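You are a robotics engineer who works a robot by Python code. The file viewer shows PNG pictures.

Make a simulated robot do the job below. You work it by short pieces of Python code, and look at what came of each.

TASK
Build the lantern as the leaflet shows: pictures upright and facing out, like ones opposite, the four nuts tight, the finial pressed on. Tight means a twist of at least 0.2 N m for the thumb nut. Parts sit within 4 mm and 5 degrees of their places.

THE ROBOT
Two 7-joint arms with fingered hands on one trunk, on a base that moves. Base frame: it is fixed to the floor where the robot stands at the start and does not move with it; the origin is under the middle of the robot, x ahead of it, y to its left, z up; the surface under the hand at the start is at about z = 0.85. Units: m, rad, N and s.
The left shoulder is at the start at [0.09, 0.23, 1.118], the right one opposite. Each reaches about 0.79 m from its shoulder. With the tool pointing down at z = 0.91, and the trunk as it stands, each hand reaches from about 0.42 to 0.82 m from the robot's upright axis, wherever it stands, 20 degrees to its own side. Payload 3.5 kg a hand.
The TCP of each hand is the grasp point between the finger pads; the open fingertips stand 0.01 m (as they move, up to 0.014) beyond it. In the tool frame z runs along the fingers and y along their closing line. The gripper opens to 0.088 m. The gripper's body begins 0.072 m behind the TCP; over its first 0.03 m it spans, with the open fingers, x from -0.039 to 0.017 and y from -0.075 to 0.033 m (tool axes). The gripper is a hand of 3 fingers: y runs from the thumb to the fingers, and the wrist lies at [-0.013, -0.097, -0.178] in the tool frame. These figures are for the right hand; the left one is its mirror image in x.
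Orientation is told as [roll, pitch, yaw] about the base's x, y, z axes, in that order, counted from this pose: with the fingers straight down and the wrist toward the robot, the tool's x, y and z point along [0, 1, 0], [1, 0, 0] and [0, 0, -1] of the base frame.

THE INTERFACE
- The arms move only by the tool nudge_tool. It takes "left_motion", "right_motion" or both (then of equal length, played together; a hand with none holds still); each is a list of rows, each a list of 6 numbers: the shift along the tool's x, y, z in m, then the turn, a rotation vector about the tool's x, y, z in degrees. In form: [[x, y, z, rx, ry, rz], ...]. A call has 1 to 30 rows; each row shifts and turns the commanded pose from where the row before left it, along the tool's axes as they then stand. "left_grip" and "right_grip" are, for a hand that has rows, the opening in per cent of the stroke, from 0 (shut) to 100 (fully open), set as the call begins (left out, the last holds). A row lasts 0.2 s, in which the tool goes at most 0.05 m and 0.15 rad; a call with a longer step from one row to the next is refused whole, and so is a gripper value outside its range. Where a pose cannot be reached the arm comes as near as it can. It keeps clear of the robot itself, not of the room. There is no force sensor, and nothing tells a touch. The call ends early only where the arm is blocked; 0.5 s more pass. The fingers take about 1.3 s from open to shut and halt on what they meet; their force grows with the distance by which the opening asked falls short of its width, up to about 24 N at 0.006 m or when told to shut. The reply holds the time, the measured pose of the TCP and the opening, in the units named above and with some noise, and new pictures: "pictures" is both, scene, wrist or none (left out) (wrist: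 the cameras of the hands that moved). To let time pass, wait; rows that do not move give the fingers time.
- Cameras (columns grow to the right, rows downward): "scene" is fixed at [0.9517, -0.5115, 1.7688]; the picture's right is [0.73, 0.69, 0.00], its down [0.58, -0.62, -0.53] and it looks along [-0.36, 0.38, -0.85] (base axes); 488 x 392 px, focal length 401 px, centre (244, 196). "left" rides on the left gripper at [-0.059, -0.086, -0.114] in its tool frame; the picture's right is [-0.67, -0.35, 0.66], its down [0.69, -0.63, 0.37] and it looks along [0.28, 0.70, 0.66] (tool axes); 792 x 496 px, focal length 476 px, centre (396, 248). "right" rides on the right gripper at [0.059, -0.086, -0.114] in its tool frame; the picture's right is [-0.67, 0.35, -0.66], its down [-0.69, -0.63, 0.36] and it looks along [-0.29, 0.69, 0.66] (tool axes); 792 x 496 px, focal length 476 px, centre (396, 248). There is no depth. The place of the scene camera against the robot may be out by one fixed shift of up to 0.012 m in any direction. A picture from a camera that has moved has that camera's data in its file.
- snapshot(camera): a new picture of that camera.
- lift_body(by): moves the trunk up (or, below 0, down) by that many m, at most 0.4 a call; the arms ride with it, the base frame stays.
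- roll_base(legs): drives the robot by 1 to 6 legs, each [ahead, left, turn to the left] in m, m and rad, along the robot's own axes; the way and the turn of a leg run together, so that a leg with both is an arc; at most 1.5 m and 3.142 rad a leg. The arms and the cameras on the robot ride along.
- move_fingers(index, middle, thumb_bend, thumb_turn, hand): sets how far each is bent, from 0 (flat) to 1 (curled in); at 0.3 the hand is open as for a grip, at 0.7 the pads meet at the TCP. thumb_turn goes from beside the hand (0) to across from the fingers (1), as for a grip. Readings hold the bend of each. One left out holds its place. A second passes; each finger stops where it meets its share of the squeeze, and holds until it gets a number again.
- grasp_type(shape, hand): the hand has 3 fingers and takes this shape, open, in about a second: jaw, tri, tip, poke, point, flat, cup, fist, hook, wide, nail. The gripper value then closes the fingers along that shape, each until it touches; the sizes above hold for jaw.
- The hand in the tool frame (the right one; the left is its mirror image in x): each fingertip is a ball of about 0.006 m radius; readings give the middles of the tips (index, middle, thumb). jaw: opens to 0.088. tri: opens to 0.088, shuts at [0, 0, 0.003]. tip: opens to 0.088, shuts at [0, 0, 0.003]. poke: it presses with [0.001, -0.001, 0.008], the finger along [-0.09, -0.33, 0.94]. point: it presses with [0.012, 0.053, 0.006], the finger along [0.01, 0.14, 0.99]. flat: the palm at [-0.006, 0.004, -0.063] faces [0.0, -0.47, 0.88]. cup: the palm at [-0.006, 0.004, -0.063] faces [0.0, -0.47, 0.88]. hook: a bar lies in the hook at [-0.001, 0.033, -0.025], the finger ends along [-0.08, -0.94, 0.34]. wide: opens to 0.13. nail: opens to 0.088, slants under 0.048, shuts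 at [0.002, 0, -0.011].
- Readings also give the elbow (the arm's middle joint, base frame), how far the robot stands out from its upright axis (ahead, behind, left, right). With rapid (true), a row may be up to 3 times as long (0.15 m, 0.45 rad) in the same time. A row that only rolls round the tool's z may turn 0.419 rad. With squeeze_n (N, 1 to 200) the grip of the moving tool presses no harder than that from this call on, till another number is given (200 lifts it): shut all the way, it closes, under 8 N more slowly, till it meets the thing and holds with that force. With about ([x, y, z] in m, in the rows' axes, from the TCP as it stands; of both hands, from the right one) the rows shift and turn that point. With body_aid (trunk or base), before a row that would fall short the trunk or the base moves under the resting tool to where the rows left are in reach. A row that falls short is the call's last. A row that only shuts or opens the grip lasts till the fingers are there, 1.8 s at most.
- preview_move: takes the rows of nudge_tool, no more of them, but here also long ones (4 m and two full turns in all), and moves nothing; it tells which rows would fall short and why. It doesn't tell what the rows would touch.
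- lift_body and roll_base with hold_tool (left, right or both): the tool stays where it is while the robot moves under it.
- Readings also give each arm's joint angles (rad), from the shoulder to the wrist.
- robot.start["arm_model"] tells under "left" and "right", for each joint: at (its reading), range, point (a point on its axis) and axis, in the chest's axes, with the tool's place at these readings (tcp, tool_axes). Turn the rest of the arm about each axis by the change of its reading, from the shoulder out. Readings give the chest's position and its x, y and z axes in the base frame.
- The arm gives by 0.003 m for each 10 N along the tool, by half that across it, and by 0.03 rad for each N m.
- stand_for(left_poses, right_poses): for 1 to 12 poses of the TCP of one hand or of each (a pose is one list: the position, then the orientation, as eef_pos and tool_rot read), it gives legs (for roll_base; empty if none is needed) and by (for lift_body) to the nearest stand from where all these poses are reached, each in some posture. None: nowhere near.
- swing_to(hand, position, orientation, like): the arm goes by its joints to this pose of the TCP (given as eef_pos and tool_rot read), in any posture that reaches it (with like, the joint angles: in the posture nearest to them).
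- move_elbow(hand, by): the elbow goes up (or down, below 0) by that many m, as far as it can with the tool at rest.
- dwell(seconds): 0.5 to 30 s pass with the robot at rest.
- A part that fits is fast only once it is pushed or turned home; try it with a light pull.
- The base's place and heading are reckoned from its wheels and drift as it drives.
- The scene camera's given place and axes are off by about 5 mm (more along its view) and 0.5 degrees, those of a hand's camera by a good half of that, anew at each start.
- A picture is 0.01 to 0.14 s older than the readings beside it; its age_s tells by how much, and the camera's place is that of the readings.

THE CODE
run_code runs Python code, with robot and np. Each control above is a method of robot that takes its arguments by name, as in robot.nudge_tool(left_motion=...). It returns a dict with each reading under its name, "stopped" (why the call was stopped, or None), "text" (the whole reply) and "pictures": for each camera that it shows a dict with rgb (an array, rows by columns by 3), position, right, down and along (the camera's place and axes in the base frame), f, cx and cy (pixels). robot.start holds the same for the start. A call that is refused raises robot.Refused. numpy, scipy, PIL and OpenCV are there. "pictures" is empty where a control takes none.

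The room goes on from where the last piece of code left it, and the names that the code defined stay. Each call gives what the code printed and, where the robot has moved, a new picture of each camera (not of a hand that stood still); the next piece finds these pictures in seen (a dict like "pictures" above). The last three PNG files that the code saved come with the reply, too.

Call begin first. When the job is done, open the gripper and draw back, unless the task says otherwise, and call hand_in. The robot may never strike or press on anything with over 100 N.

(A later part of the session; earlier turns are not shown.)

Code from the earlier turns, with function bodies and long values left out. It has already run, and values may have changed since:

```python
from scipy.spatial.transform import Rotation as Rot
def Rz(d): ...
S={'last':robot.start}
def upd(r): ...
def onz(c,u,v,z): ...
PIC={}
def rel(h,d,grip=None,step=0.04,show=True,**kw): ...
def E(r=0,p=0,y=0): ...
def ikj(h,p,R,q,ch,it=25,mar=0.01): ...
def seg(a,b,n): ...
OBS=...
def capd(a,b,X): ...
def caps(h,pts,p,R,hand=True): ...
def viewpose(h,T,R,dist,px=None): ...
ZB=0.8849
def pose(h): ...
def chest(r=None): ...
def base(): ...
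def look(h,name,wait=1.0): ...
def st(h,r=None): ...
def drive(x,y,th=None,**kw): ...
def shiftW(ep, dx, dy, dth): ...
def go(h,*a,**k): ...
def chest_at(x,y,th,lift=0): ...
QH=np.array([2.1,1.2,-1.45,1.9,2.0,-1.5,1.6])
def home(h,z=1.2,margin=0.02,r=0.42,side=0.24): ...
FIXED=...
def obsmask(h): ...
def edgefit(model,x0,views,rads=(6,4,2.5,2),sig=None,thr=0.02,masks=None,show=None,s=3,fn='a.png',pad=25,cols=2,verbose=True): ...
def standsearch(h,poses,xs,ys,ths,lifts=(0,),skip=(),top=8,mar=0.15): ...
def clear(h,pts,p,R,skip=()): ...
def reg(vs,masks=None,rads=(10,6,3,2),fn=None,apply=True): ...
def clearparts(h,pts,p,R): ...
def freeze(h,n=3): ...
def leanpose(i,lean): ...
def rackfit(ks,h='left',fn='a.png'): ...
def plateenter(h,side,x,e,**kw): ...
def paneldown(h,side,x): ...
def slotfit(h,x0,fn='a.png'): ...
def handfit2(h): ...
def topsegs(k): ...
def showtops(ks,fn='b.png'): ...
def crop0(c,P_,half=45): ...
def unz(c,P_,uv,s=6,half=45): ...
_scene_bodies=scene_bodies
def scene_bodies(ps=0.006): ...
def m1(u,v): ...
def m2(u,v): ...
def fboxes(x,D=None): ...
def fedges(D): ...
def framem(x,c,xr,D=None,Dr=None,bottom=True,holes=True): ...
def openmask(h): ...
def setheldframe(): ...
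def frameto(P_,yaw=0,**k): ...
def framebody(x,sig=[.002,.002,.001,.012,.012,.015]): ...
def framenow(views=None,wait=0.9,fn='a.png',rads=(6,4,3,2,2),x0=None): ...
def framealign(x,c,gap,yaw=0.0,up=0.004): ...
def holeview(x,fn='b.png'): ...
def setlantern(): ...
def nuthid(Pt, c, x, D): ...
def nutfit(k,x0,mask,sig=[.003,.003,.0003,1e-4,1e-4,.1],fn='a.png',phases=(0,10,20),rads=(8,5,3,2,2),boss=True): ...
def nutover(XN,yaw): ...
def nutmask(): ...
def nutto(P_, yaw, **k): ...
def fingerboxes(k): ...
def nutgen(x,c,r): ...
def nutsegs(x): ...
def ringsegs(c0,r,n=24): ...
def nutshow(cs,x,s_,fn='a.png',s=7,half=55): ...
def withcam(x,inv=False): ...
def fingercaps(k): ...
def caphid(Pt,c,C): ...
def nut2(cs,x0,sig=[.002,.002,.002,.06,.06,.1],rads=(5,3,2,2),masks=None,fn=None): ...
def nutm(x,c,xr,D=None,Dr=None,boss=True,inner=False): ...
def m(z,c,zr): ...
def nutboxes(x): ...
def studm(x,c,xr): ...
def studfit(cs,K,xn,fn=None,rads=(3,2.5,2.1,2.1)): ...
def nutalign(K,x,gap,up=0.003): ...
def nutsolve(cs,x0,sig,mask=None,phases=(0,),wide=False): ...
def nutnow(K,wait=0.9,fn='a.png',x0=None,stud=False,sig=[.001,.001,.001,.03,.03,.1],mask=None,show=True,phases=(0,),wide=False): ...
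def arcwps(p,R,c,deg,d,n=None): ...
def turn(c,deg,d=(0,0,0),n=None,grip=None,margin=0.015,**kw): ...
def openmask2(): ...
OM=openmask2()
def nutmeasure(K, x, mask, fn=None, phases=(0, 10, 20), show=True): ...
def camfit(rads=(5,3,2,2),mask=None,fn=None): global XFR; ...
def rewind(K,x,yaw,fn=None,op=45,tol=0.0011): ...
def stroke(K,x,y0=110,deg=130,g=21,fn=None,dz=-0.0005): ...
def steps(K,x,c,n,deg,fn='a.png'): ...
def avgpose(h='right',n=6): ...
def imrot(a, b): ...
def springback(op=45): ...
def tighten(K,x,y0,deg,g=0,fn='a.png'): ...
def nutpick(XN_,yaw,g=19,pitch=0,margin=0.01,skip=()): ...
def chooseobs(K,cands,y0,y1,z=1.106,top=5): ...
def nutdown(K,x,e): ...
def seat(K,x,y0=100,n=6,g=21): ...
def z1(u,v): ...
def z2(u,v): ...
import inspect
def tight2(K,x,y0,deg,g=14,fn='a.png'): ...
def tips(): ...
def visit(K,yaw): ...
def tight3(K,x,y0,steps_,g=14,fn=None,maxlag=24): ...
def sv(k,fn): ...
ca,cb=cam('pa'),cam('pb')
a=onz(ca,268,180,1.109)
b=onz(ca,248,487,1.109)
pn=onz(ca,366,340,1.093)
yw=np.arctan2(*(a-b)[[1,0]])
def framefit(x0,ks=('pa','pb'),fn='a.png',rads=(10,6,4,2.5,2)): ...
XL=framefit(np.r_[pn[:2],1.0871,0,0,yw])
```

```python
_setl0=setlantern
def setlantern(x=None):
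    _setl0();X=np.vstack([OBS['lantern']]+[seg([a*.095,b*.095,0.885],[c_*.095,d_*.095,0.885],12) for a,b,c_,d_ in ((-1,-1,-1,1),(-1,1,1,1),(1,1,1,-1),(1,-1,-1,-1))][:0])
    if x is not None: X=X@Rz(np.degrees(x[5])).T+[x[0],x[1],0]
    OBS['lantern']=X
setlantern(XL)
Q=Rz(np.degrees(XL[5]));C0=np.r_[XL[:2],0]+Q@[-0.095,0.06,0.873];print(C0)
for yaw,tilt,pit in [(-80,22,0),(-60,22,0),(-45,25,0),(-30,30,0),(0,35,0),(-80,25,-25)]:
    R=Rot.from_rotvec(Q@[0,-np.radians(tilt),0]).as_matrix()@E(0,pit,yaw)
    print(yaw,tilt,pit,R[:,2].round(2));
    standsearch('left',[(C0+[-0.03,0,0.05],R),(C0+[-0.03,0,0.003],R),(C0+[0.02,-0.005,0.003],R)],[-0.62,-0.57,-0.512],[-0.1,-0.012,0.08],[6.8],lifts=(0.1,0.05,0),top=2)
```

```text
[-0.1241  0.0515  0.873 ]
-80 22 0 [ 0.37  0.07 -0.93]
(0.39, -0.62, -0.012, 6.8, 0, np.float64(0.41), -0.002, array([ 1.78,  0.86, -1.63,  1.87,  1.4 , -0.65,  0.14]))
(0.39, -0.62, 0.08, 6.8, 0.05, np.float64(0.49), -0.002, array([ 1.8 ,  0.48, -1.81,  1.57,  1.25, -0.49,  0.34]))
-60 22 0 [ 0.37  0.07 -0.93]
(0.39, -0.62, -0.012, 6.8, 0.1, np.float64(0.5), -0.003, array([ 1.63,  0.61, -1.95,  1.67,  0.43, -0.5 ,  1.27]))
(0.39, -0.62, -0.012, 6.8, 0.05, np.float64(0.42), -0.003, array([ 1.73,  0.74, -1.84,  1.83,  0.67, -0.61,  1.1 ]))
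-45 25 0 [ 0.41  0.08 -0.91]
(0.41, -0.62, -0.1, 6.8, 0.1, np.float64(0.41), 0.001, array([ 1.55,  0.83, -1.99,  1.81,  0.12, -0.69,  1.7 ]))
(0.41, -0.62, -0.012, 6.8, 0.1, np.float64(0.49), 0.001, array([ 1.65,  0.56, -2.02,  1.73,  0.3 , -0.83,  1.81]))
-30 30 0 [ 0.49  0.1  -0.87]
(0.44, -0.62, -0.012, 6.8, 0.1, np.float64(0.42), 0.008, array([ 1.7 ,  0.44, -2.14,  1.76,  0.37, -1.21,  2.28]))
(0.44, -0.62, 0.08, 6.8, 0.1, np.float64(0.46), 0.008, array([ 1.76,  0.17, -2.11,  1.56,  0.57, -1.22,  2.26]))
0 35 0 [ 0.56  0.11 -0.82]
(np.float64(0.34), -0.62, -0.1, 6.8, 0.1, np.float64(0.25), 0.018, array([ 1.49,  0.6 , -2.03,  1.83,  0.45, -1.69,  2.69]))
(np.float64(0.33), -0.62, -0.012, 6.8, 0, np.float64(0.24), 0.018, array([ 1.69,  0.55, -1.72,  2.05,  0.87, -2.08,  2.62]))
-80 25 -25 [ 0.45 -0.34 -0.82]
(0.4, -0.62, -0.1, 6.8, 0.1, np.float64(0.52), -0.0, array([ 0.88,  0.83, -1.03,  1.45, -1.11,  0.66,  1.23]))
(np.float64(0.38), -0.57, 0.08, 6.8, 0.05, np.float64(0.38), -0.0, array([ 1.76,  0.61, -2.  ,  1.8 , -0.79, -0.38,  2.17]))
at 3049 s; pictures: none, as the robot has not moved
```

```python
def detail(h,p,R,ch,q0=None):
    q,e,pts=ikj(h,p,R,QH.copy() if q0 is None else q0,ch,60,0.05);out=[]
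    for nm,a,b,r in caps(h,pts,p,R):
        d={k:capd(a,b,X)-r for k,X in OBS.items() if k!='other'};k=min(d,key=d.get);out.append((nm,k,round(float(d[k]),3),round(float(min(a[2],b[2])-r-0.85),3)))
    print(round(e,4),q.round(2),out)
ch=chest_at(-0.62,-0.012,6.8,0.1)
for yaw,tilt in [(-60,25),(-60,35),(-45,35),(-30,35),(-30,42),(-15,40)]:
    R=Rot.from_rotvec(Q@[0,-np.radians(tilt),0]).as_matrix()@E(0,0,yaw);print(yaw,tilt);detail('left',C0+[-0.008,0,0.003],R,ch,np.array([1.65,0.56,-2.02,1.73,0.3,-0.83,1.81]))
p,R=pose('left');q,e,pts=ikj('left',p,R,np.array(S['last']['left_joint angles']),chest());print([(nm,(R.T@(a-p)).round(3),(R.T@(b-p)).round(3),r) for nm,a,b,r in caps('left',pts,p,R)])
```

```text
-60 25
0.0 [ 1.73  0.6  -2.11  1.81  0.19 -0.65  1.67] [('upper', 'lantern', 0.278, 0.307), ('fore', 'lantern', 0.107, 0.139), ('wrist', 'lantern', 0.062, 0.094), ('cuff', 'lantern', 0.061, 0.095), ('cam', 'lantern', 0.146, 0.075), ('palm', 'lantern', 0.027, 0.076)]
-60 35
0.0001 [ 1.67  0.58 -2.1   1.86  0.12 -0.9   1.71] [('upper', 'lantern', 0.272, 0.306), ('fore', 'lantern', 0.134, 0.121), ('wrist', 'lantern', 0.08, 0.081), ('cuff', 'lantern', 0.077, 0.083), ('cam', 'lantern', 0.159, 0.051), ('palm', 'lantern', 0.04, 0.07)]
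-45 35
0.0 [ 1.55  0.58 -2.    1.88  0.19 -1.17  1.88] [('upper', 'lantern', 0.27, 0.279), ('fore', 'lantern', 0.148, 0.107), ('wrist', 'lantern', 0.09, 0.071), ('cuff', 'lantern', 0.087, 0.075), ('cam', 'lantern', 0.166, 0.042), ('palm', 'lantern', 0.04, 0.064)]
-30 35
0.0 [ 1.43  0.56 -1.9   1.88  0.27 -1.42  2.05] [('upper', 'lantern', 0.266, 0.243), ('fore', 'lantern', 0.159, 0.095), ('wrist', 'lantern', 0.099, 0.063), ('cuff', 'lantern', 0.095, 0.067), ('cam', 'lantern', 0.17, 0.038), ('palm', 'lantern', 0.041, 0.059)]
-30 42
0.0 [ 1.36  0.54 -1.89  1.86  0.17 -1.54  2.06] [('upper', 'lantern', 0.266, 0.221), ('fore', 'lantern', 0.17, 0.075), ('wrist', 'lantern', 0.108, 0.049), ('cuff', 'lantern', 0.104, 0.055), ('cam', 'lantern', 0.174, 0.018), ('palm', 'lantern', 0.05, 0.049)]
-15 40
0.0001 [ 1.26  0.5  -1.78  1.83  0.25 -1.72  2.24] [('upper', 'lantern', 0.265, 0.19), ('fore', 'lantern', 0.175, 0.07), ('wrist', 'lantern', 0.112, 0.045), ('cuff', 'lantern', 0.107, 0.052), ('cam', 'lantern', 0.174, 0.024), ('palm', 'lantern', 0.048, 0.047)]
[('upper', array([-0.214, -0.258, -0.298]), array([ 0.075, -0.346, -0.307]), 0.058), ('fore', array([ 0.075, -0.346, -0.307]), array([ 0.013, -0.097, -0.178]), 0.04), ('wrist', array([ 0.013, -0.097, -0.178]), array([ 0.013, -0.064, -0.134]), 0.05), ('cuff', array([ 0.013, -0.064, -0.134]), array([ 0.013, -0.055, -0.125]), 0.042), ('cam', array([-0.062, -0.094, -0.122]), array([-0.045, -0.095, -0.135]), 0.024), ('palm', array([ 0.011, -0.04 , -0.095]), array([ 0.011,  0.005, -0.085]), 0.032)]
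at 3049 s; pictures: none, as the robot has not moved
```

```python
home('right',z=1.25,r=0.40,side=0.25)
home('left',z=1.2,r=0.40,side=0.27)
drive(-0.62,-0.012)
upd(robot.lift_body(by=-0.1));st('left');st('right');print(chest())
```

```text
right t 3053.1 p [-0.0873 -0.2114  1.2491] rpy [ 0.1 -0.3  6.7] w 0.0392 q [ 2.19  1.61 -1.87  2.33  1.79 -1.31  1.58] stop None
left t 3056.6 p [-0.1453  0.3019  1.2026] rpy [ 0.  -0.1  6.9] w 0.0203 q [ 0.86  1.48 -0.5   2.34  1.76 -1.74  1.61] stop None
base [-0.6145 -0.0126] 6.7 [0.447, 0.259, 0.584, 0.558] None epoch 18
left t 3060.2 p [-0.254   0.3021  1.1023] rpy [0.  0.  6.9] w 0.0203 q [ 1.06  1.68 -0.66  2.43  1.77 -1.56  1.61] stop None
right t 3060.2 p [-0.1941 -0.2097  1.1509] rpy [0.1 0.1 6.6] w 0.0392 q [ 1.75  1.68 -1.22  2.4   1.92 -1.56  1.66] stop None
(array([-0.6164, -0.013 ,  1.1944]), array([[ 0.989 , -0.1161,  0.0919],
       [ 0.1156,  0.9932,  0.0108],
       [-0.0926, -0.0001,  0.9957]]))
at 3060 s; pictures: scene, right, left
```

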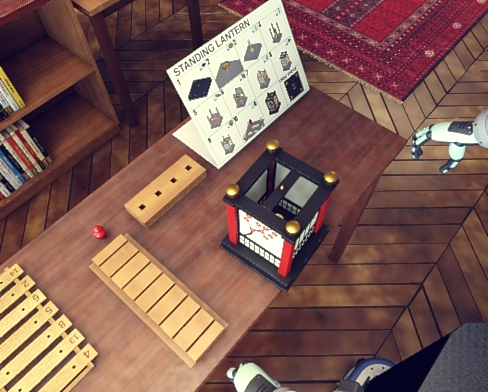

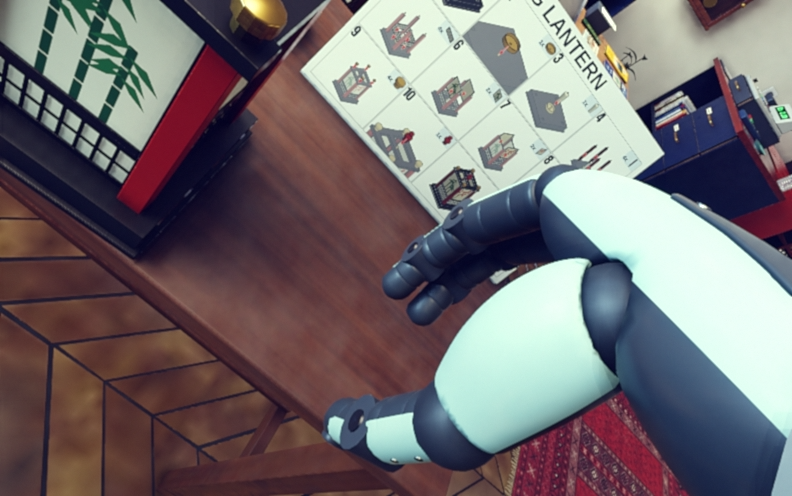

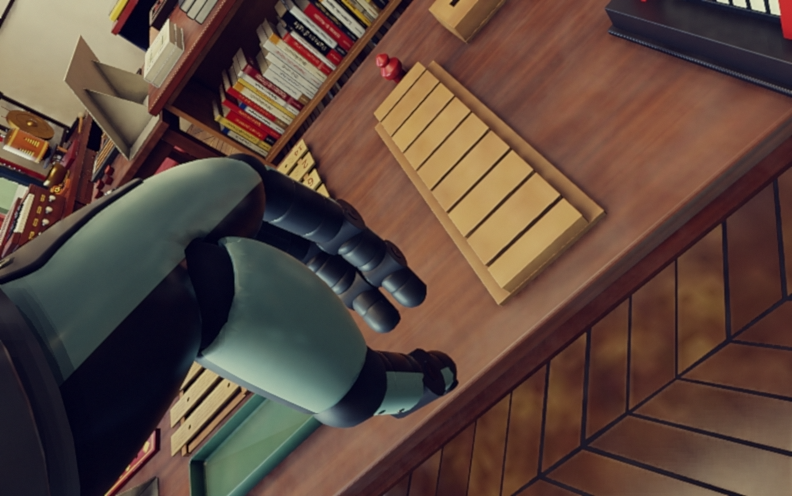

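```python
R=E(0,-10,50);p=viewpose('right',[-0.05,0,0.97],R,0.45,(190,230));print(p)
go('right',p,R);look('right','pa',0.5);sv('pa','a.png')
```

```text
[-0.1194 -0.194   1.21  ]
right t 3063.1 p [-0.1196 -0.1942  1.207 ] rpy [  0.2 -10.1  50. ] w 0.0392 q [ 1.57  1.63 -1.06  1.96  2.27 -1.11  0.29] stop None
   err mm [-0.2 -0.2 -3. ] deg [0.2 0.  0. ] clear (0.199, 'palm', 'lantern')
at 3064 s; pictures: scene, right, a.png
```

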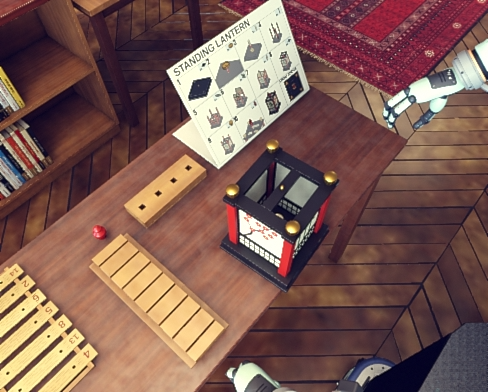

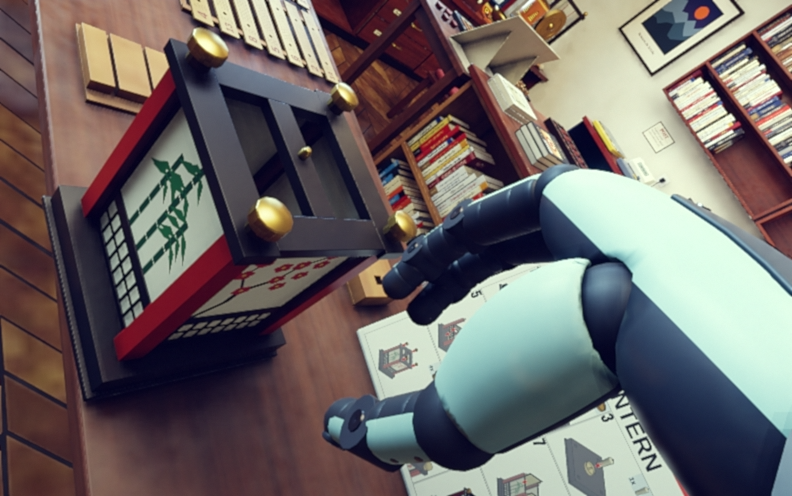

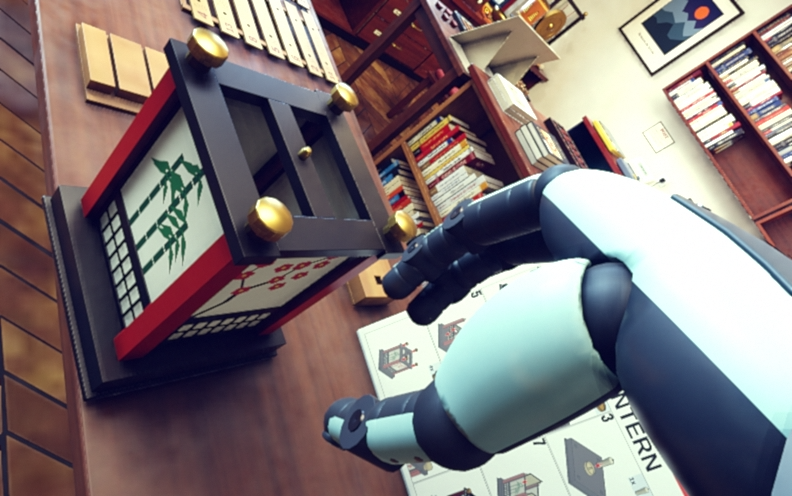

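```python
def framefit(x0,ks=('pa',),fn='a.png',rads=(10,6,4,2.5,2)):
    x0=x0.copy();x0[2:5]=[1.0871,0,0]
    return edgefit(lambda x,c,xr:framem(x,c,xr,holes=False),x0,list(ks),rads=rads,sig=[.005,.005,.0004,.002,.002,.05],masks=[OM if PIC[k]['hand']=='right' else obsmask('left') for k in ks],fn=fn)
X1=framefit(XL);print((X1[:2]-XL[:2])*1000,np.degrees(X1[5]-XL[5]))
dth=X1[5]-XL[5];d=X1[:2]-(Rz(np.degrees(dth))@np.r_[XL[:2],0])[:2];shiftW(S['ep'],d[0],d[1],dth);X1=framefit(XL);print(base())
RP=Rot.from_rotvec(Q@[0,-np.radians(30),0]).as_matrix()@E(0,0,-55)
TIP=np.array([0.009,0.006,0.003])
go('left',[-0.21,0.16,1.05],RP,margin=0.02)
upd(robot.nudge_tool(left_motion=[[0]*6]*4,left_grip=0,squeeze_n=8));print(S['last']['left_fingertips'],S['last']['left_shape'])
```

```text
fit [-0.0207  0.0123  1.0875  0.0028 -0.0008  0.1973] sd [0.23 0.24 0.23 1.37 1.13 1.7 ] n [159] med res 0.49
[-1.3572  1.4306] 0.2547947314246362
fit [-0.0194  0.0108  1.0875  0.0028 -0.0008  0.1928] sd [0.23 0.24 0.23 1.37 1.13 1.7 ] n [159] med res 0.5
[-0.6141 -0.0093  0.1095]
left t 3066.7 p [-0.2102  0.1601  1.0505] rpy [ 28.2 -11.9 -58.1] w 0.0203 q [ 0.77  1.06 -0.56  2.47  1.2  -1.39  0.55] stop None
   err mm [-0.2  0.1  0.5] deg [ 0.1 -0.4 -0.2] clear (0.121, 'palm', 'lantern')
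[[-0.0053, 0.0024, 0.0039], [0.0086, 0.0011, 0.0026], [-0.0001, -0.0026, 0.0013]] jaw
at 3068 s; pictures: scene, left, a.png
```

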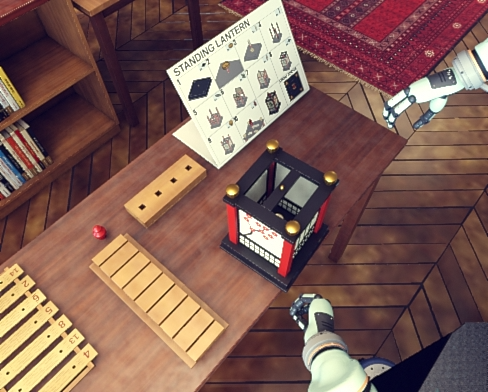

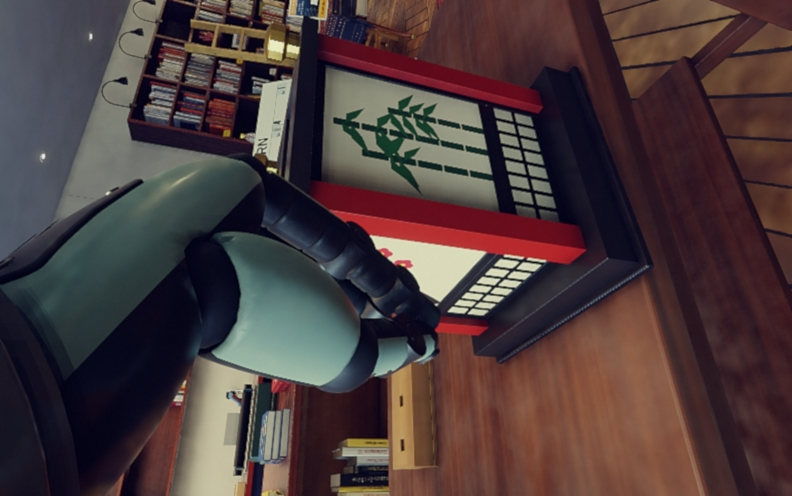

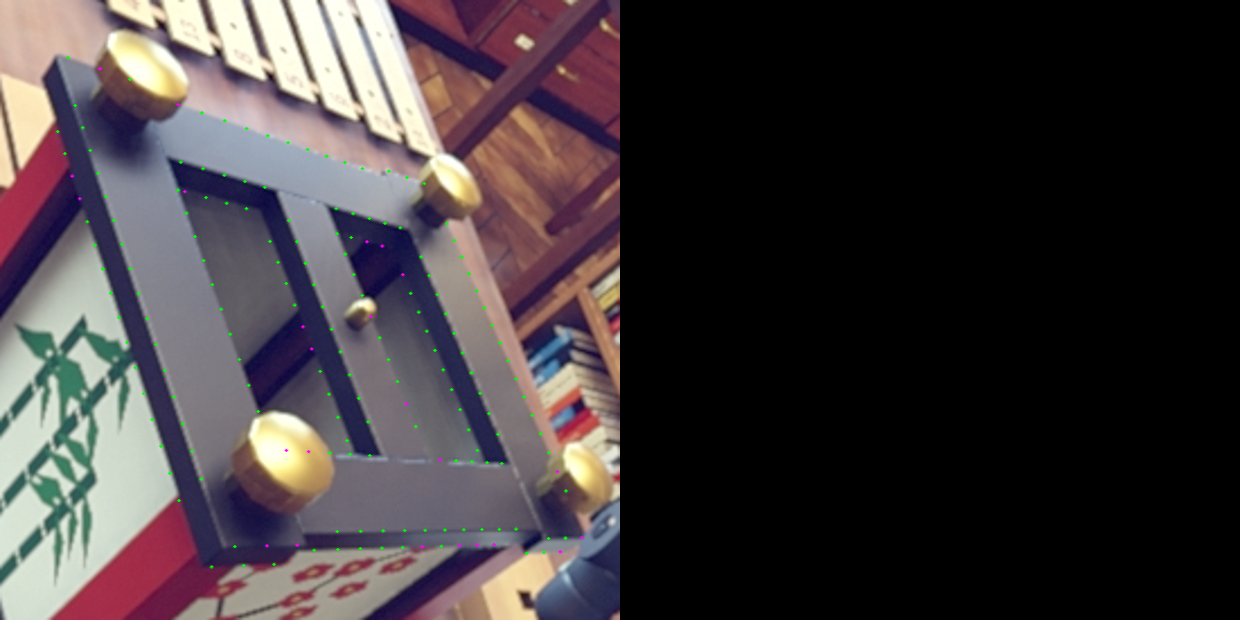

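```python
TIP=np.array([0.0086,0.0011,0.0026]);nn=Q@[1,0,0.];C0=np.r_[XL[:2],0]+Q@[-0.095,0.062,0.8745]
pp=C0-nn*0.026-RP@TIP
go('left',pp+[-0.015,0.01,0.06],RP,margin=0.015)
go('left',pp,RP,margin=0.015,step=0.015)
look('right','pa',0.5);look('left','pb',0);sv('pa','a.png')
```

```text
left t 3070.2 p [-0.1721  0.0538  0.9325] rpy [ 27.8 -11.6 -57.6] w 0.0 q [ 0.72  0.6  -0.9   2.15  0.68 -1.36  0.54] stop None
   err mm [ 0.8 -0.6 -0.1] deg [0.1 0.1 0.3] clear (0.073, 'palm', 'lantern')
left t 3071.7 p [-0.1589  0.0427  0.8736] rpy [ 28.  -11.9 -58.1] w 0.0 q [ 0.67  0.55 -0.96  1.97  0.5  -1.13  0.45] stop None
   err mm [-1.  -1.7  1. ] deg [-0.1 -0.2 -0.1] clear (0.057, 'cam', 'table')
at 3072 s; pictures: scene, left, a.png
```

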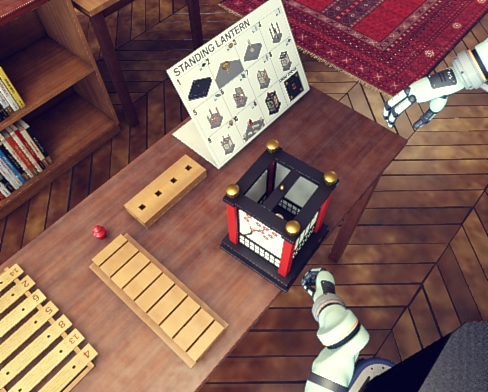

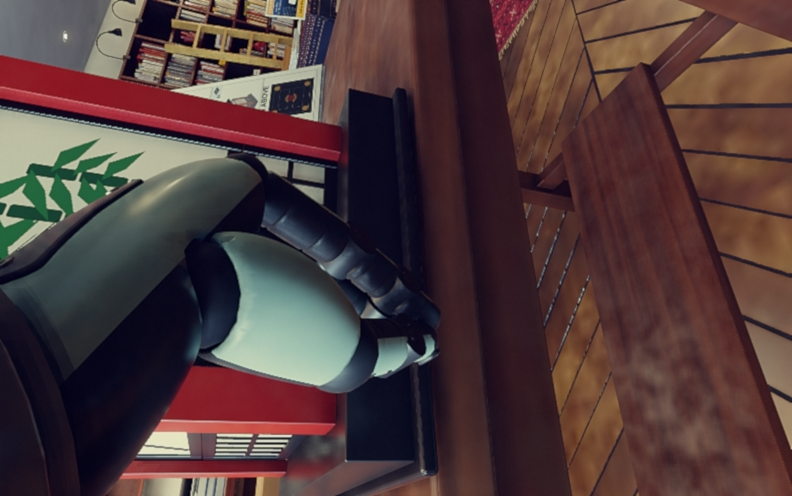

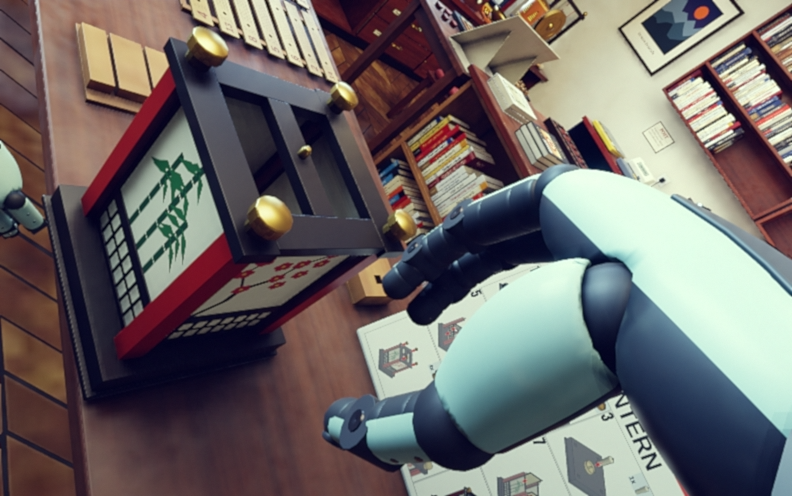

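```python
go('left',C0-nn*0.007-RP@TIP+[0,0,0.001],RP,margin=0.012,step=0.004,chunk=10)
rel('left',[0.015,0.003,0],step=0.002)
look('right','pa',0.5)
def lanpose(x0,fn='a.png'):
    best=None
    for a in (0,-0.05,-0.1):
        c=np.array([-0.0665,-0.0875,0]);x=x0.copy();x[:3]=c+Rz(np.degrees(a))@(x0[:3]-c);x[5]+=a
        x=edgefit(lambda x,c,xr:framem(x,c,xr,holes=False),np.r_[x[:2],1.0871,0,0,x[5]],['pa'],rads=(12,8,5,3,2),sig=[.01,.01,.0004,.002,.002,.05],masks=[OM],fn=None,verbose=False);sc=(S['res']+0.2)/S['n'][0]
        if best is None or sc<best[0]: best=(sc,x)
    x=framefit(best[1],rads=(3,2,2),fn=fn);print('lantern mm',(x[:2]*1000).round(1),'deg',np.degrees(x[5]).round(1));return x
X1=lanpose(XL)
```

```text
left t 3073.5 p [-0.1392  0.0513  0.8732] rpy [ 28.  -11.9 -58.1] w 0.0 q [ 0.7   0.56 -0.96  1.92  0.54 -1.08  0.42] stop None
   err mm [ 0.   3.2 -0.4] deg [-0.1 -0.2 -0.2] clear (0.041, 'palm', 'lantern')
left t 3075.3 p [-0.126  0.051  0.872] rpy [ 27.8 -11.5 -58. ] w 0.0 q [ 0.74  0.55 -0.95  1.86  0.56 -1.05  0.39] stop None
   moved mm [13.2 -0.2 -1.2]
fit [-0.0129  0.0108  1.0872  0.0016 -0.0016  0.148 ] sd [0.26 0.27 0.25 1.39 1.22 1.83] n [155] med res 0.49
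lantern mm [-12.9  10.8] deg 8.5
at 3076 s; pictures: scene, left, a.png
```

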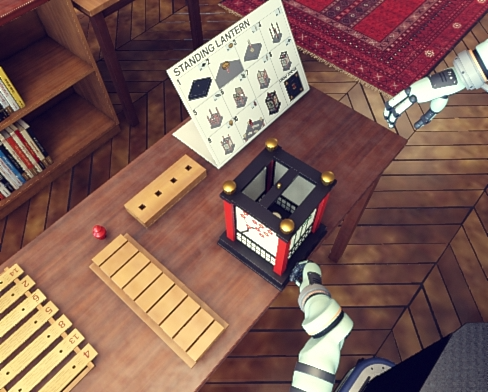

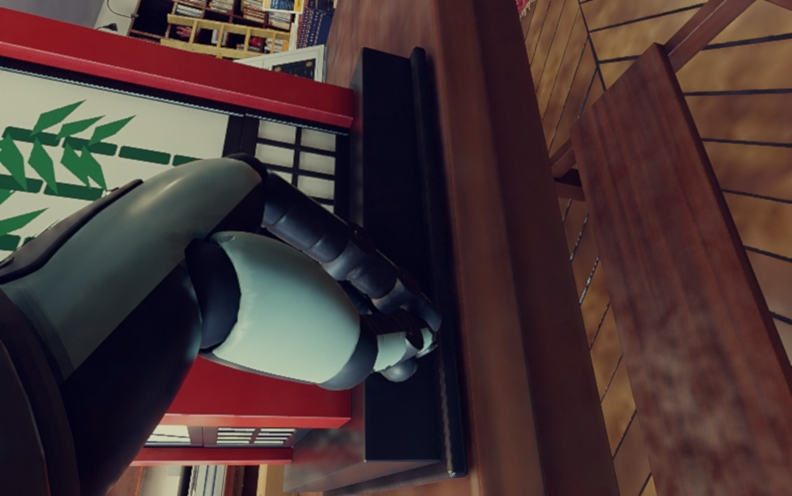

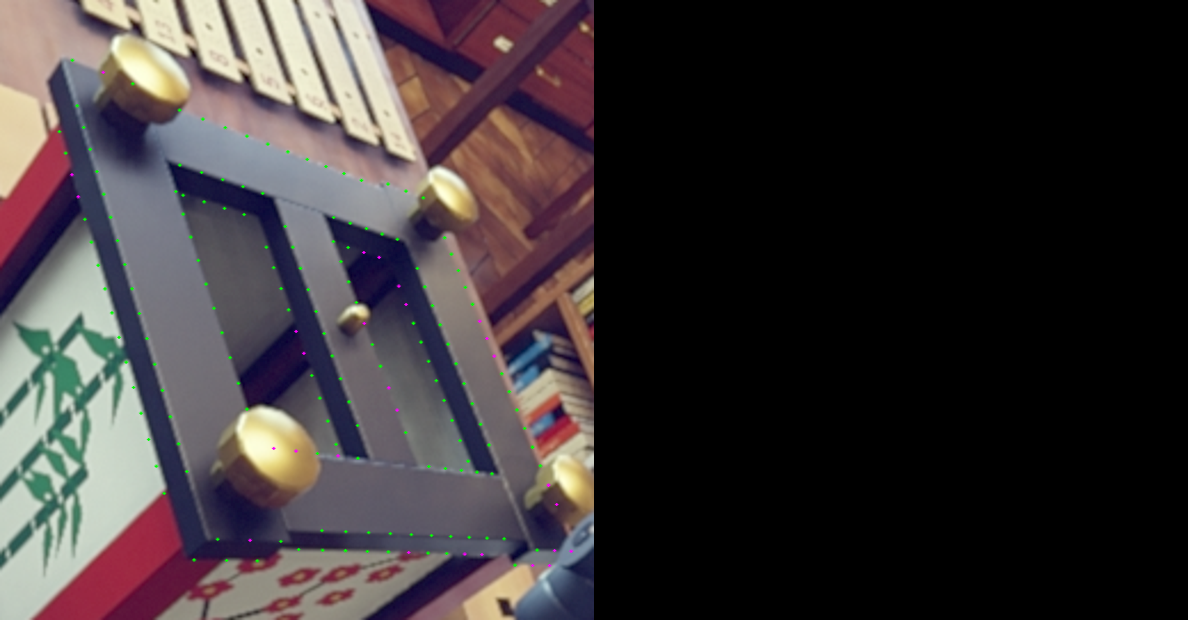

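```python
rel('left',[0.016,0.003,0.002],step=0.002)
look('right','pa',0.5);X1=lanpose(X1)
```

```text
left t 3078.0 p [-0.1096  0.0547  0.8744] rpy [ 28.  -11.7 -57.9] w 0.0 q [ 0.77  0.55 -0.95  1.81  0.59 -1.02  0.37] stop None
   moved mm [16.2  3.8  2.4]
fit [-0.0024  0.0125  1.087   0.0018 -0.0029  0.0863] sd [0.27 0.28 0.26 1.38 1.24 1.91] n [156] med res 0.53
lantern mm [-2.4 12.5] deg 4.9
at 3078 s; pictures: scene, left, a.png
```

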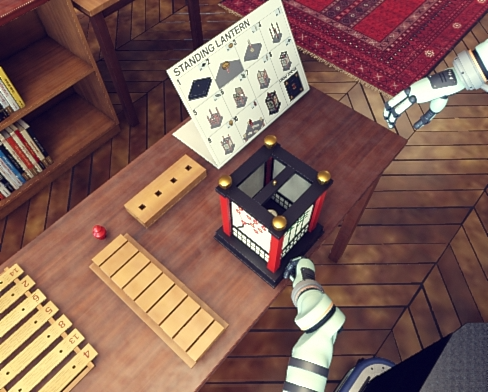

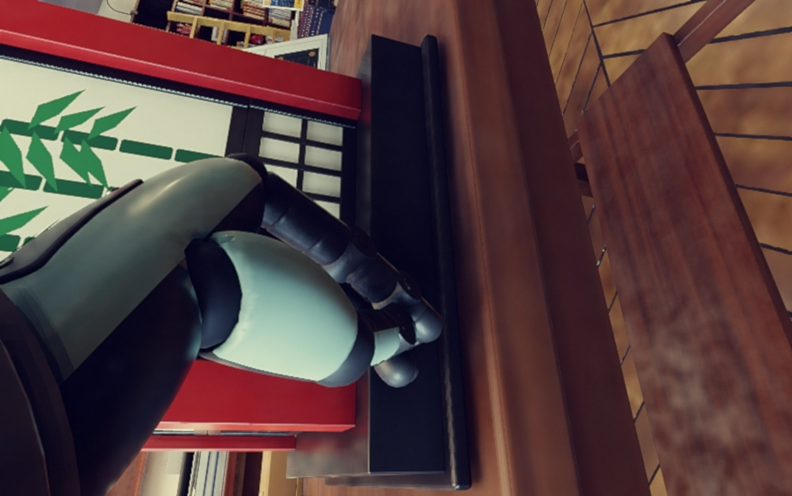

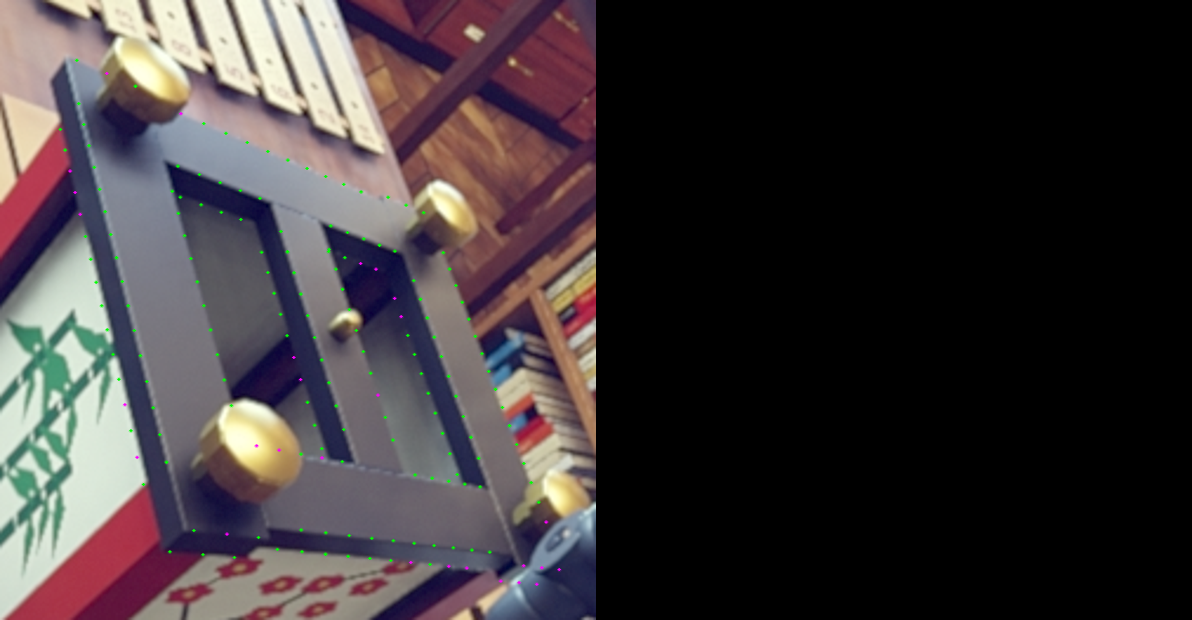

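```python
rel('left',[-0.02,0,0.005],step=0.005);rel('left',[-0.03,0.03,0.08],step=0.02)
XL=X1.copy();setlantern(XL);Q=Rz(np.degrees(XL[5]));C1=np.r_[XL[:2],0]+Q@[0.062,0.095,0.875];n1=Q@[0,-1,0.]
q0=np.array(S['last']['left_joint angles']);ch=chest()
for yaw,tilt in [(-140,30),(-120,38),(-100,45),(-80,45),(-60,42),(-40,40),(-20,40)]:
    R=Rot.from_rotvec(Q@[-np.radians(tilt),0,0]).as_matrix()@E(0,0,yaw);print(yaw,tilt,R[:,2].round(2));detail('left',C1-n1*0.008,R,ch,q0)
```

```text
left t 3079.9 p [-0.1266  0.0547  0.8803] rpy [ 28.  -11.6 -57.8] w 0.0 q [ 0.74  0.56 -0.94  1.89  0.58 -1.08  0.4 ] stop None
   moved mm [-17.   -0.    5.7]
left t 3081.3 p [-0.1573  0.0865  0.9597] rpy [ 28.  -11.6 -57.8] w 0.0 q [ 0.78  0.72 -0.84  2.17  0.82 -1.31  0.5 ] stop None
   moved mm [-30.7  31.8  79.4]
-140 30 [ 0.04 -0.5  -0.87]
0.159 [ 1.29  0.32 -1.03  0.38  2.79 -2.17 -1.69] [('upper', 'lantern', 0.217, 0.2), ('fore', 'lantern', 0.123, 0.141), ('wrist', 'lantern', 0.082, 0.096), ('cuff', 'lantern', 0.076, 0.081), ('cam', 'lantern', 0.161, 0.054), ('palm', 'lantern', 0.034, 0.068)]
-120 38 [ 0.05 -0.61 -0.79]
0.1552 [ 1.2   0.33 -0.86  0.38  2.79 -2.03 -1.56] [('upper', 'lantern', 0.231, 0.179), ('fore', 'lantern', 0.152, 0.108), ('wrist', 'lantern', 0.099, 0.072), ('cuff', 'lantern', 0.099, 0.058), ('cam', 'lantern', 0.173, 0.028), ('palm', 'lantern', 0.045, 0.052)]
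-100 45 [ 0.06 -0.7  -0.71]
0.1424 [ 1.12  0.32 -0.7   0.38  2.78 -1.87 -1.43] [('upper', 'lantern', 0.242, 0.158), ('fore', 'lantern', 0.166, 0.074), ('wrist', 'lantern', 0.104, 0.048), ('cuff', 'lantern', 0.112, 0.036), ('cam', 'lantern', 0.176, 0.012), ('palm', 'lantern', 0.056, 0.035)]
-80 45 [ 0.06 -0.7  -0.71]
0.0882 [ 1.18  0.27 -0.71  0.18  2.81 -1.59 -1.4 ] [('upper', 'lantern', 0.223, 0.172), ('fore', 'lantern', 0.175, 0.072), ('wrist', 'lantern', 0.114, 0.048), ('cuff', 'lantern', 0.119, 0.032), ('cam', 'lantern', 0.165, 0.025), ('palm', 'lantern', 0.059, 0.031)]
-60 42 [ 0.06 -0.67 -0.74]
0.0678 [ 1.2   0.22 -0.69  0.08  2.81 -1.45 -1.21] [('upper', 'lantern', 0.21, 0.174), ('fore', 'lantern', 0.162, 0.061), ('wrist', 'lantern', 0.104, 0.037), ('cuff', 'lantern', 0.112, 0.039), ('cam', 'lantern', 0.136, 0.052), ('palm', 'lantern', 0.058, 0.036)]
-40 40 [ 0.06 -0.64 -0.77]
0.0341 [ 1.1   0.28 -0.6   0.38  2.45 -1.06 -0.88] [('upper', 'lantern', 0.239, 0.154), ('fore', 'lantern', 0.156, 0.071), ('wrist', 'lantern', 0.1, 0.043), ('cuff', 'lantern', 0.108, 0.048), ('cam', 'lantern', 0.105, 0.08), ('palm', 'lantern', 0.059, 0.043)]
-20 40 [ 0.06 -0.64 -0.77]
0.0001 [ 1.13  0.27 -0.53  0.39  2.11 -0.85 -0.49] [('upper', 'lantern', 0.232, 0.16), ('fore', 'lantern', 0.149, 0.088), ('wrist', 'lantern', 0.098, 0.053), ('cuff', 'lantern', 0.098, 0.056), ('cam', 'lantern', 0.077, 0.105), ('palm', 'lantern', 0.062, 0.049)]
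at 3081 s; pictures: scene, left
```

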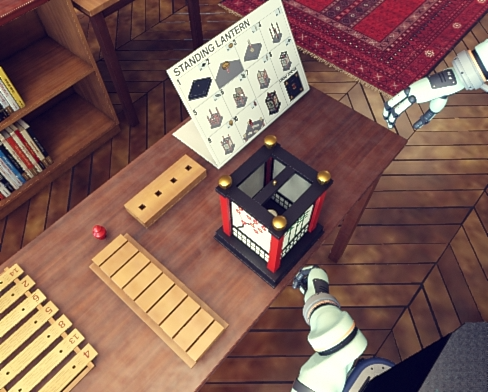

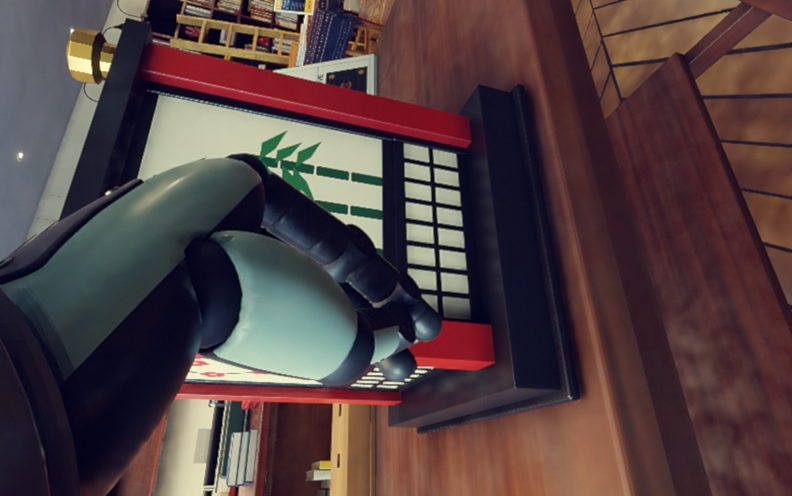

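```python
for yaw,tilt,pit in [(-10,38,0),(0,38,0),(-10,38,-15),(-20,38,-20),(0,42,-15)]:
    R=Rot.from_rotvec(Q@[-np.radians(tilt),0,0]).as_matrix()@E(0,pit,yaw);print(yaw,tilt,pit,R[:,2].round(2));detail('left',C1-n1*0.008,R,ch,q0)
```

```text
-10 38 0 [ 0.05 -0.61 -0.79]
0.0 [ 1.06  0.32 -0.59  0.64  1.74 -0.75  0.01] [('upper', 'lantern', 0.255, 0.145), ('fore', 'lantern', 0.132, 0.102), ('wrist', 'lantern', 0.089, 0.063), ('cuff', 'lantern', 0.089, 0.065), ('cam', 'lantern', 0.056, 0.119), ('palm', 'lantern', 0.061, 0.054)]
0 38 0 [ 0.05 -0.61 -0.79]
0.0 [ 1.03  0.32 -0.55  0.75  1.44 -0.77  0.42] [('upper', 'lantern', 0.261, 0.138), ('fore', 'lantern', 0.119, 0.112), ('wrist', 'lantern', 0.081, 0.069), ('cuff', 'lantern', 0.083, 0.071), ('cam', 'lantern', 0.042, 0.13), ('palm', 'lantern', 0.062, 0.053)]
-10 38 -15 [ 0.3  -0.62 -0.72]
0.0 [ 0.93  0.43 -0.77  0.93  1.52 -0.28  0.16] [('upper', 'lantern', 0.302, 0.118), ('fore', 'lantern', 0.121, 0.071), ('wrist', 'lantern', 0.082, 0.041), ('cuff', 'lantern', 0.085, 0.046), ('cam', 'lantern', 0.045, 0.091), ('palm', 'lantern', 0.066, 0.041)]
-20 38 -20 [ 0.37 -0.66 -0.65]
0.0 [ 1.22  0.52 -1.65  0.82  1.13  0.46  0.82] [('upper', 'lantern', 0.275, 0.182), ('fore', 'lantern', 0.135, 0.044), ('wrist', 'lantern', 0.094, 0.022), ('cuff', 'lantern', 0.096, 0.029), ('cam', 'lantern', 0.06, 0.065), ('palm', 'lantern', 0.07, 0.028)]
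0 42 -15 [ 0.31 -0.64 -0.7 ]
0.0 [ 0.85  0.33 -0.53  0.99  1.01 -0.46  0.67] [('upper', 'lantern', 0.305, 0.094), ('fore', 'lantern', 0.11, 0.077), ('wrist', 'lantern', 0.074, 0.045), ('cuff', 'lantern', 0.078, 0.049), ('cam', 'lantern', 0.034, 0.102), ('palm', 'lantern', 0.068, 0.043)]
at 3081 s; pictures: none, as the robot has not moved
```

```python
RP=Rot.from_rotvec(Q@[-np.radians(38),0,0]).as_matrix()@E(0,0,-8);TIP=np.array([-0.0053,0.002,0.0035])
go('left',[-0.17,0.20,1.0],None,margin=0.025)
go('left',[-0.08,0.20,0.98],RP,margin=0.025)
pp=C1-n1*0.021-RP@TIP
go('left',pp+[0,0.025,0.05],RP,margin=0.025)
go('left',pp,RP,margin=0.02,step=0.012);print(pp,S['last']['left_fingertips'])
```

```text
left t 3083.1 p [-0.1696  0.1996  0.9983] rpy [ 27.8 -11.8 -57.9] w 0.0 q [ 0.69  1.14 -0.65  2.27  1.07 -1.03  0.3 ] stop None
   err mm [ 0.4 -0.4 -1.7] deg [-0.3 -0.  -0.1] clear (0.076, 'palm', 'lantern')
left t 3086.7 p [-0.0811  0.2014  0.9803] rpy [-37.3  -7.5  -5.5] w 0.0 q [ 0.74  0.94 -0.58  1.71  1.54 -0.88  0.82] stop None
   err mm [-1.1  1.4  0.3] deg [ 0.   0.4 -0.2] clear (0.145, 'palm', 'lantern')
left t 3088.2 p [0.0492 0.1645 0.9248] rpy [-37.4  -8.1  -5.1] w 0.0 q [ 1.03  0.5  -0.6   0.88  1.7  -0.84  0.27] stop None
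   err mm [ 1.2 -0.4  0.5] deg [-0.1 -0.1  0.2] clear (0.093, 'cam', 'lantern')
left t 3090.3 p [0.0488 0.1413 0.8742] rpy [-37.3  -8.   -5.1] w 0.0 q [ 1.02  0.38 -0.58  0.73  1.69 -0.76  0.1 ] stop None
   err mm [ 0.8  1.4 -0.1] deg [-0.  -0.1  0.2] clear (0.053, 'palm', 'table')
[0.048  0.1399 0.8743] [[-0.0055, -0.0001, 0.002], [0.0084, -0.007, -0.0019], [0.0009, 0.0037, -0.0009]]
at 3090 s; pictures: scene, left
```

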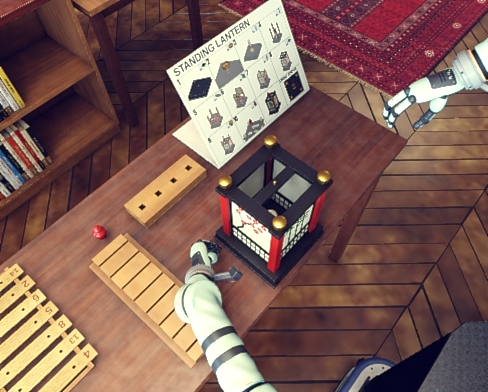

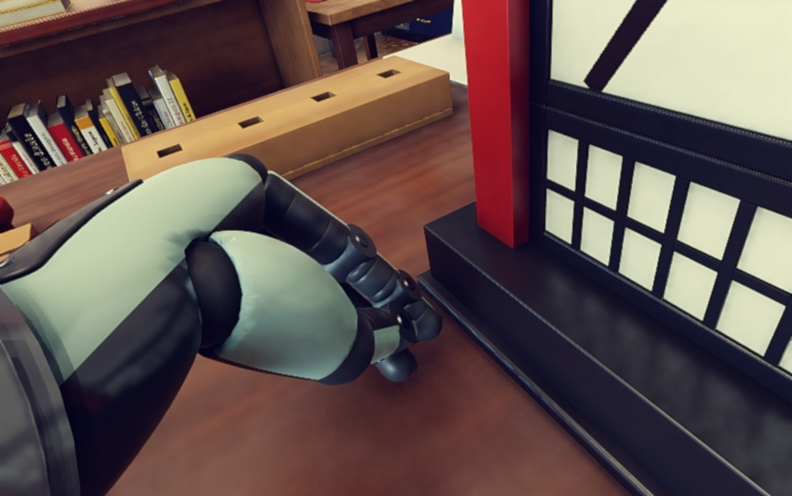

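```python
rel('left',n1*0.030+[0.001,0,0.001],step=0.0025)
look('right','pa',0.5);X1=lanpose(XL)
```

```text
left t 3093.3 p [0.0533 0.114  0.8749] rpy [-37.2  -8.   -5.3] w 0.0 q [ 1.05  0.33 -0.6   0.7   1.65 -0.73  0.13] stop None
   moved mm [  4.5 -27.3   0.7]
fit [-0.002   0.0069  1.0868  0.0008 -0.0033  0.051 ] sd [0.26 0.26 0.26 1.36 1.26 1.9 ] n [154] med res 0.47
lantern mm [-2.   6.9] deg 2.9
at 3094 s; pictures: scene, left, a.png
```

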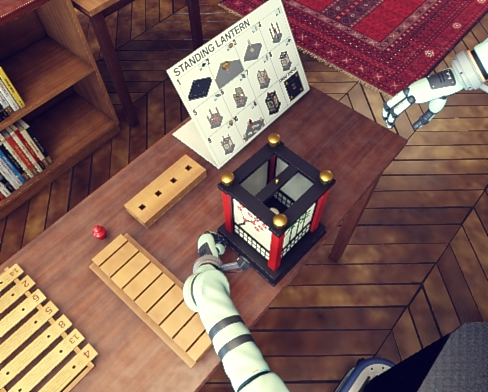

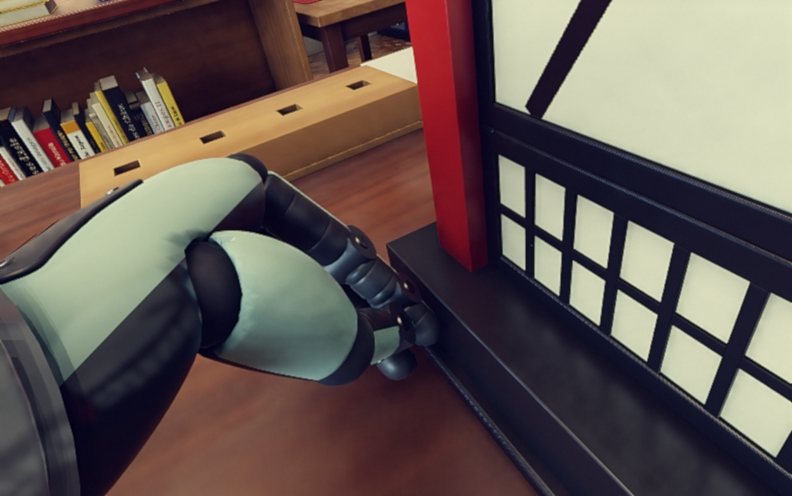

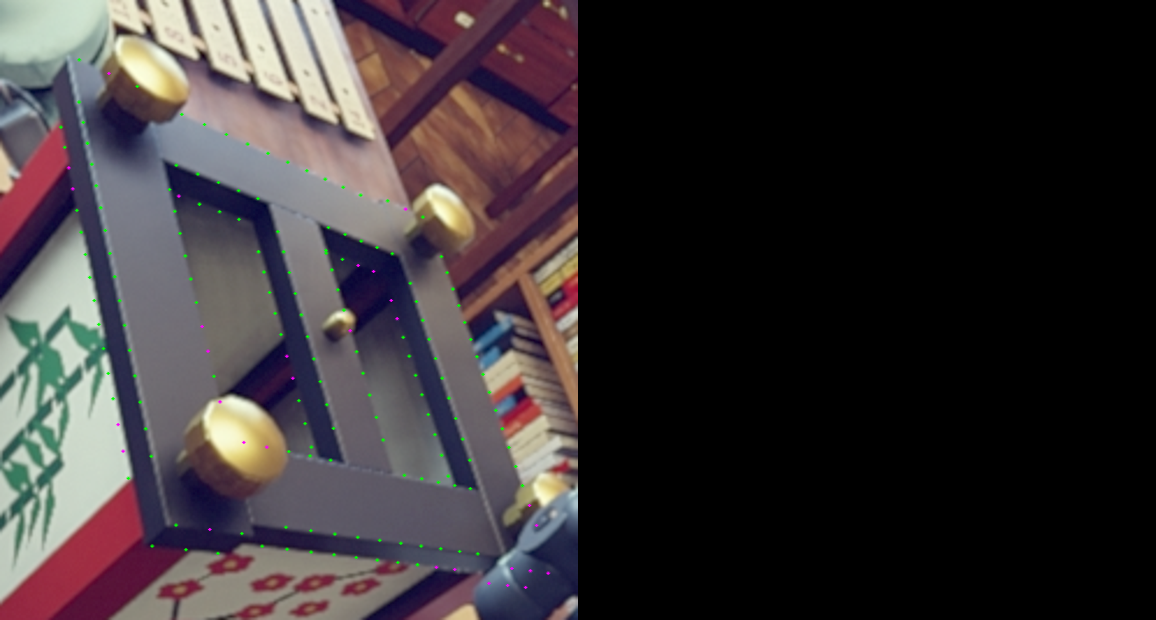

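```python
rel('left',[0.001,-0.0105,0],step=0.002)
rel('left',[0,0.025,0.008],step=0.006)
look('right','pa',0.5);X1=lanpose(X1)
```

```text
left t 3095.6 p [0.0549 0.1053 0.8755] rpy [-37.   -8.   -5.5] w 0.0 q [ 1.06  0.31 -0.61  0.69  1.63 -0.72  0.14] stop None
   moved mm [ 1.5 -8.7  0.6]
left t 3096.8 p [0.052  0.125  0.8823] rpy [-37.2  -8.   -5.6] w 0.0 q [ 1.04  0.35 -0.58  0.72  1.66 -0.76  0.14] stop None
   moved mm [-2.8 19.7  6.8]
fit [-0.0021 -0.001   1.0869  0.0011 -0.0035  0.0161] sd [0.25 0.25 0.25 1.33 1.27 1.89] n [158] med res 0.5
lantern mm [-2.1 -1. ] deg 0.9
at 3097 s; pictures: scene, left, a.png
```

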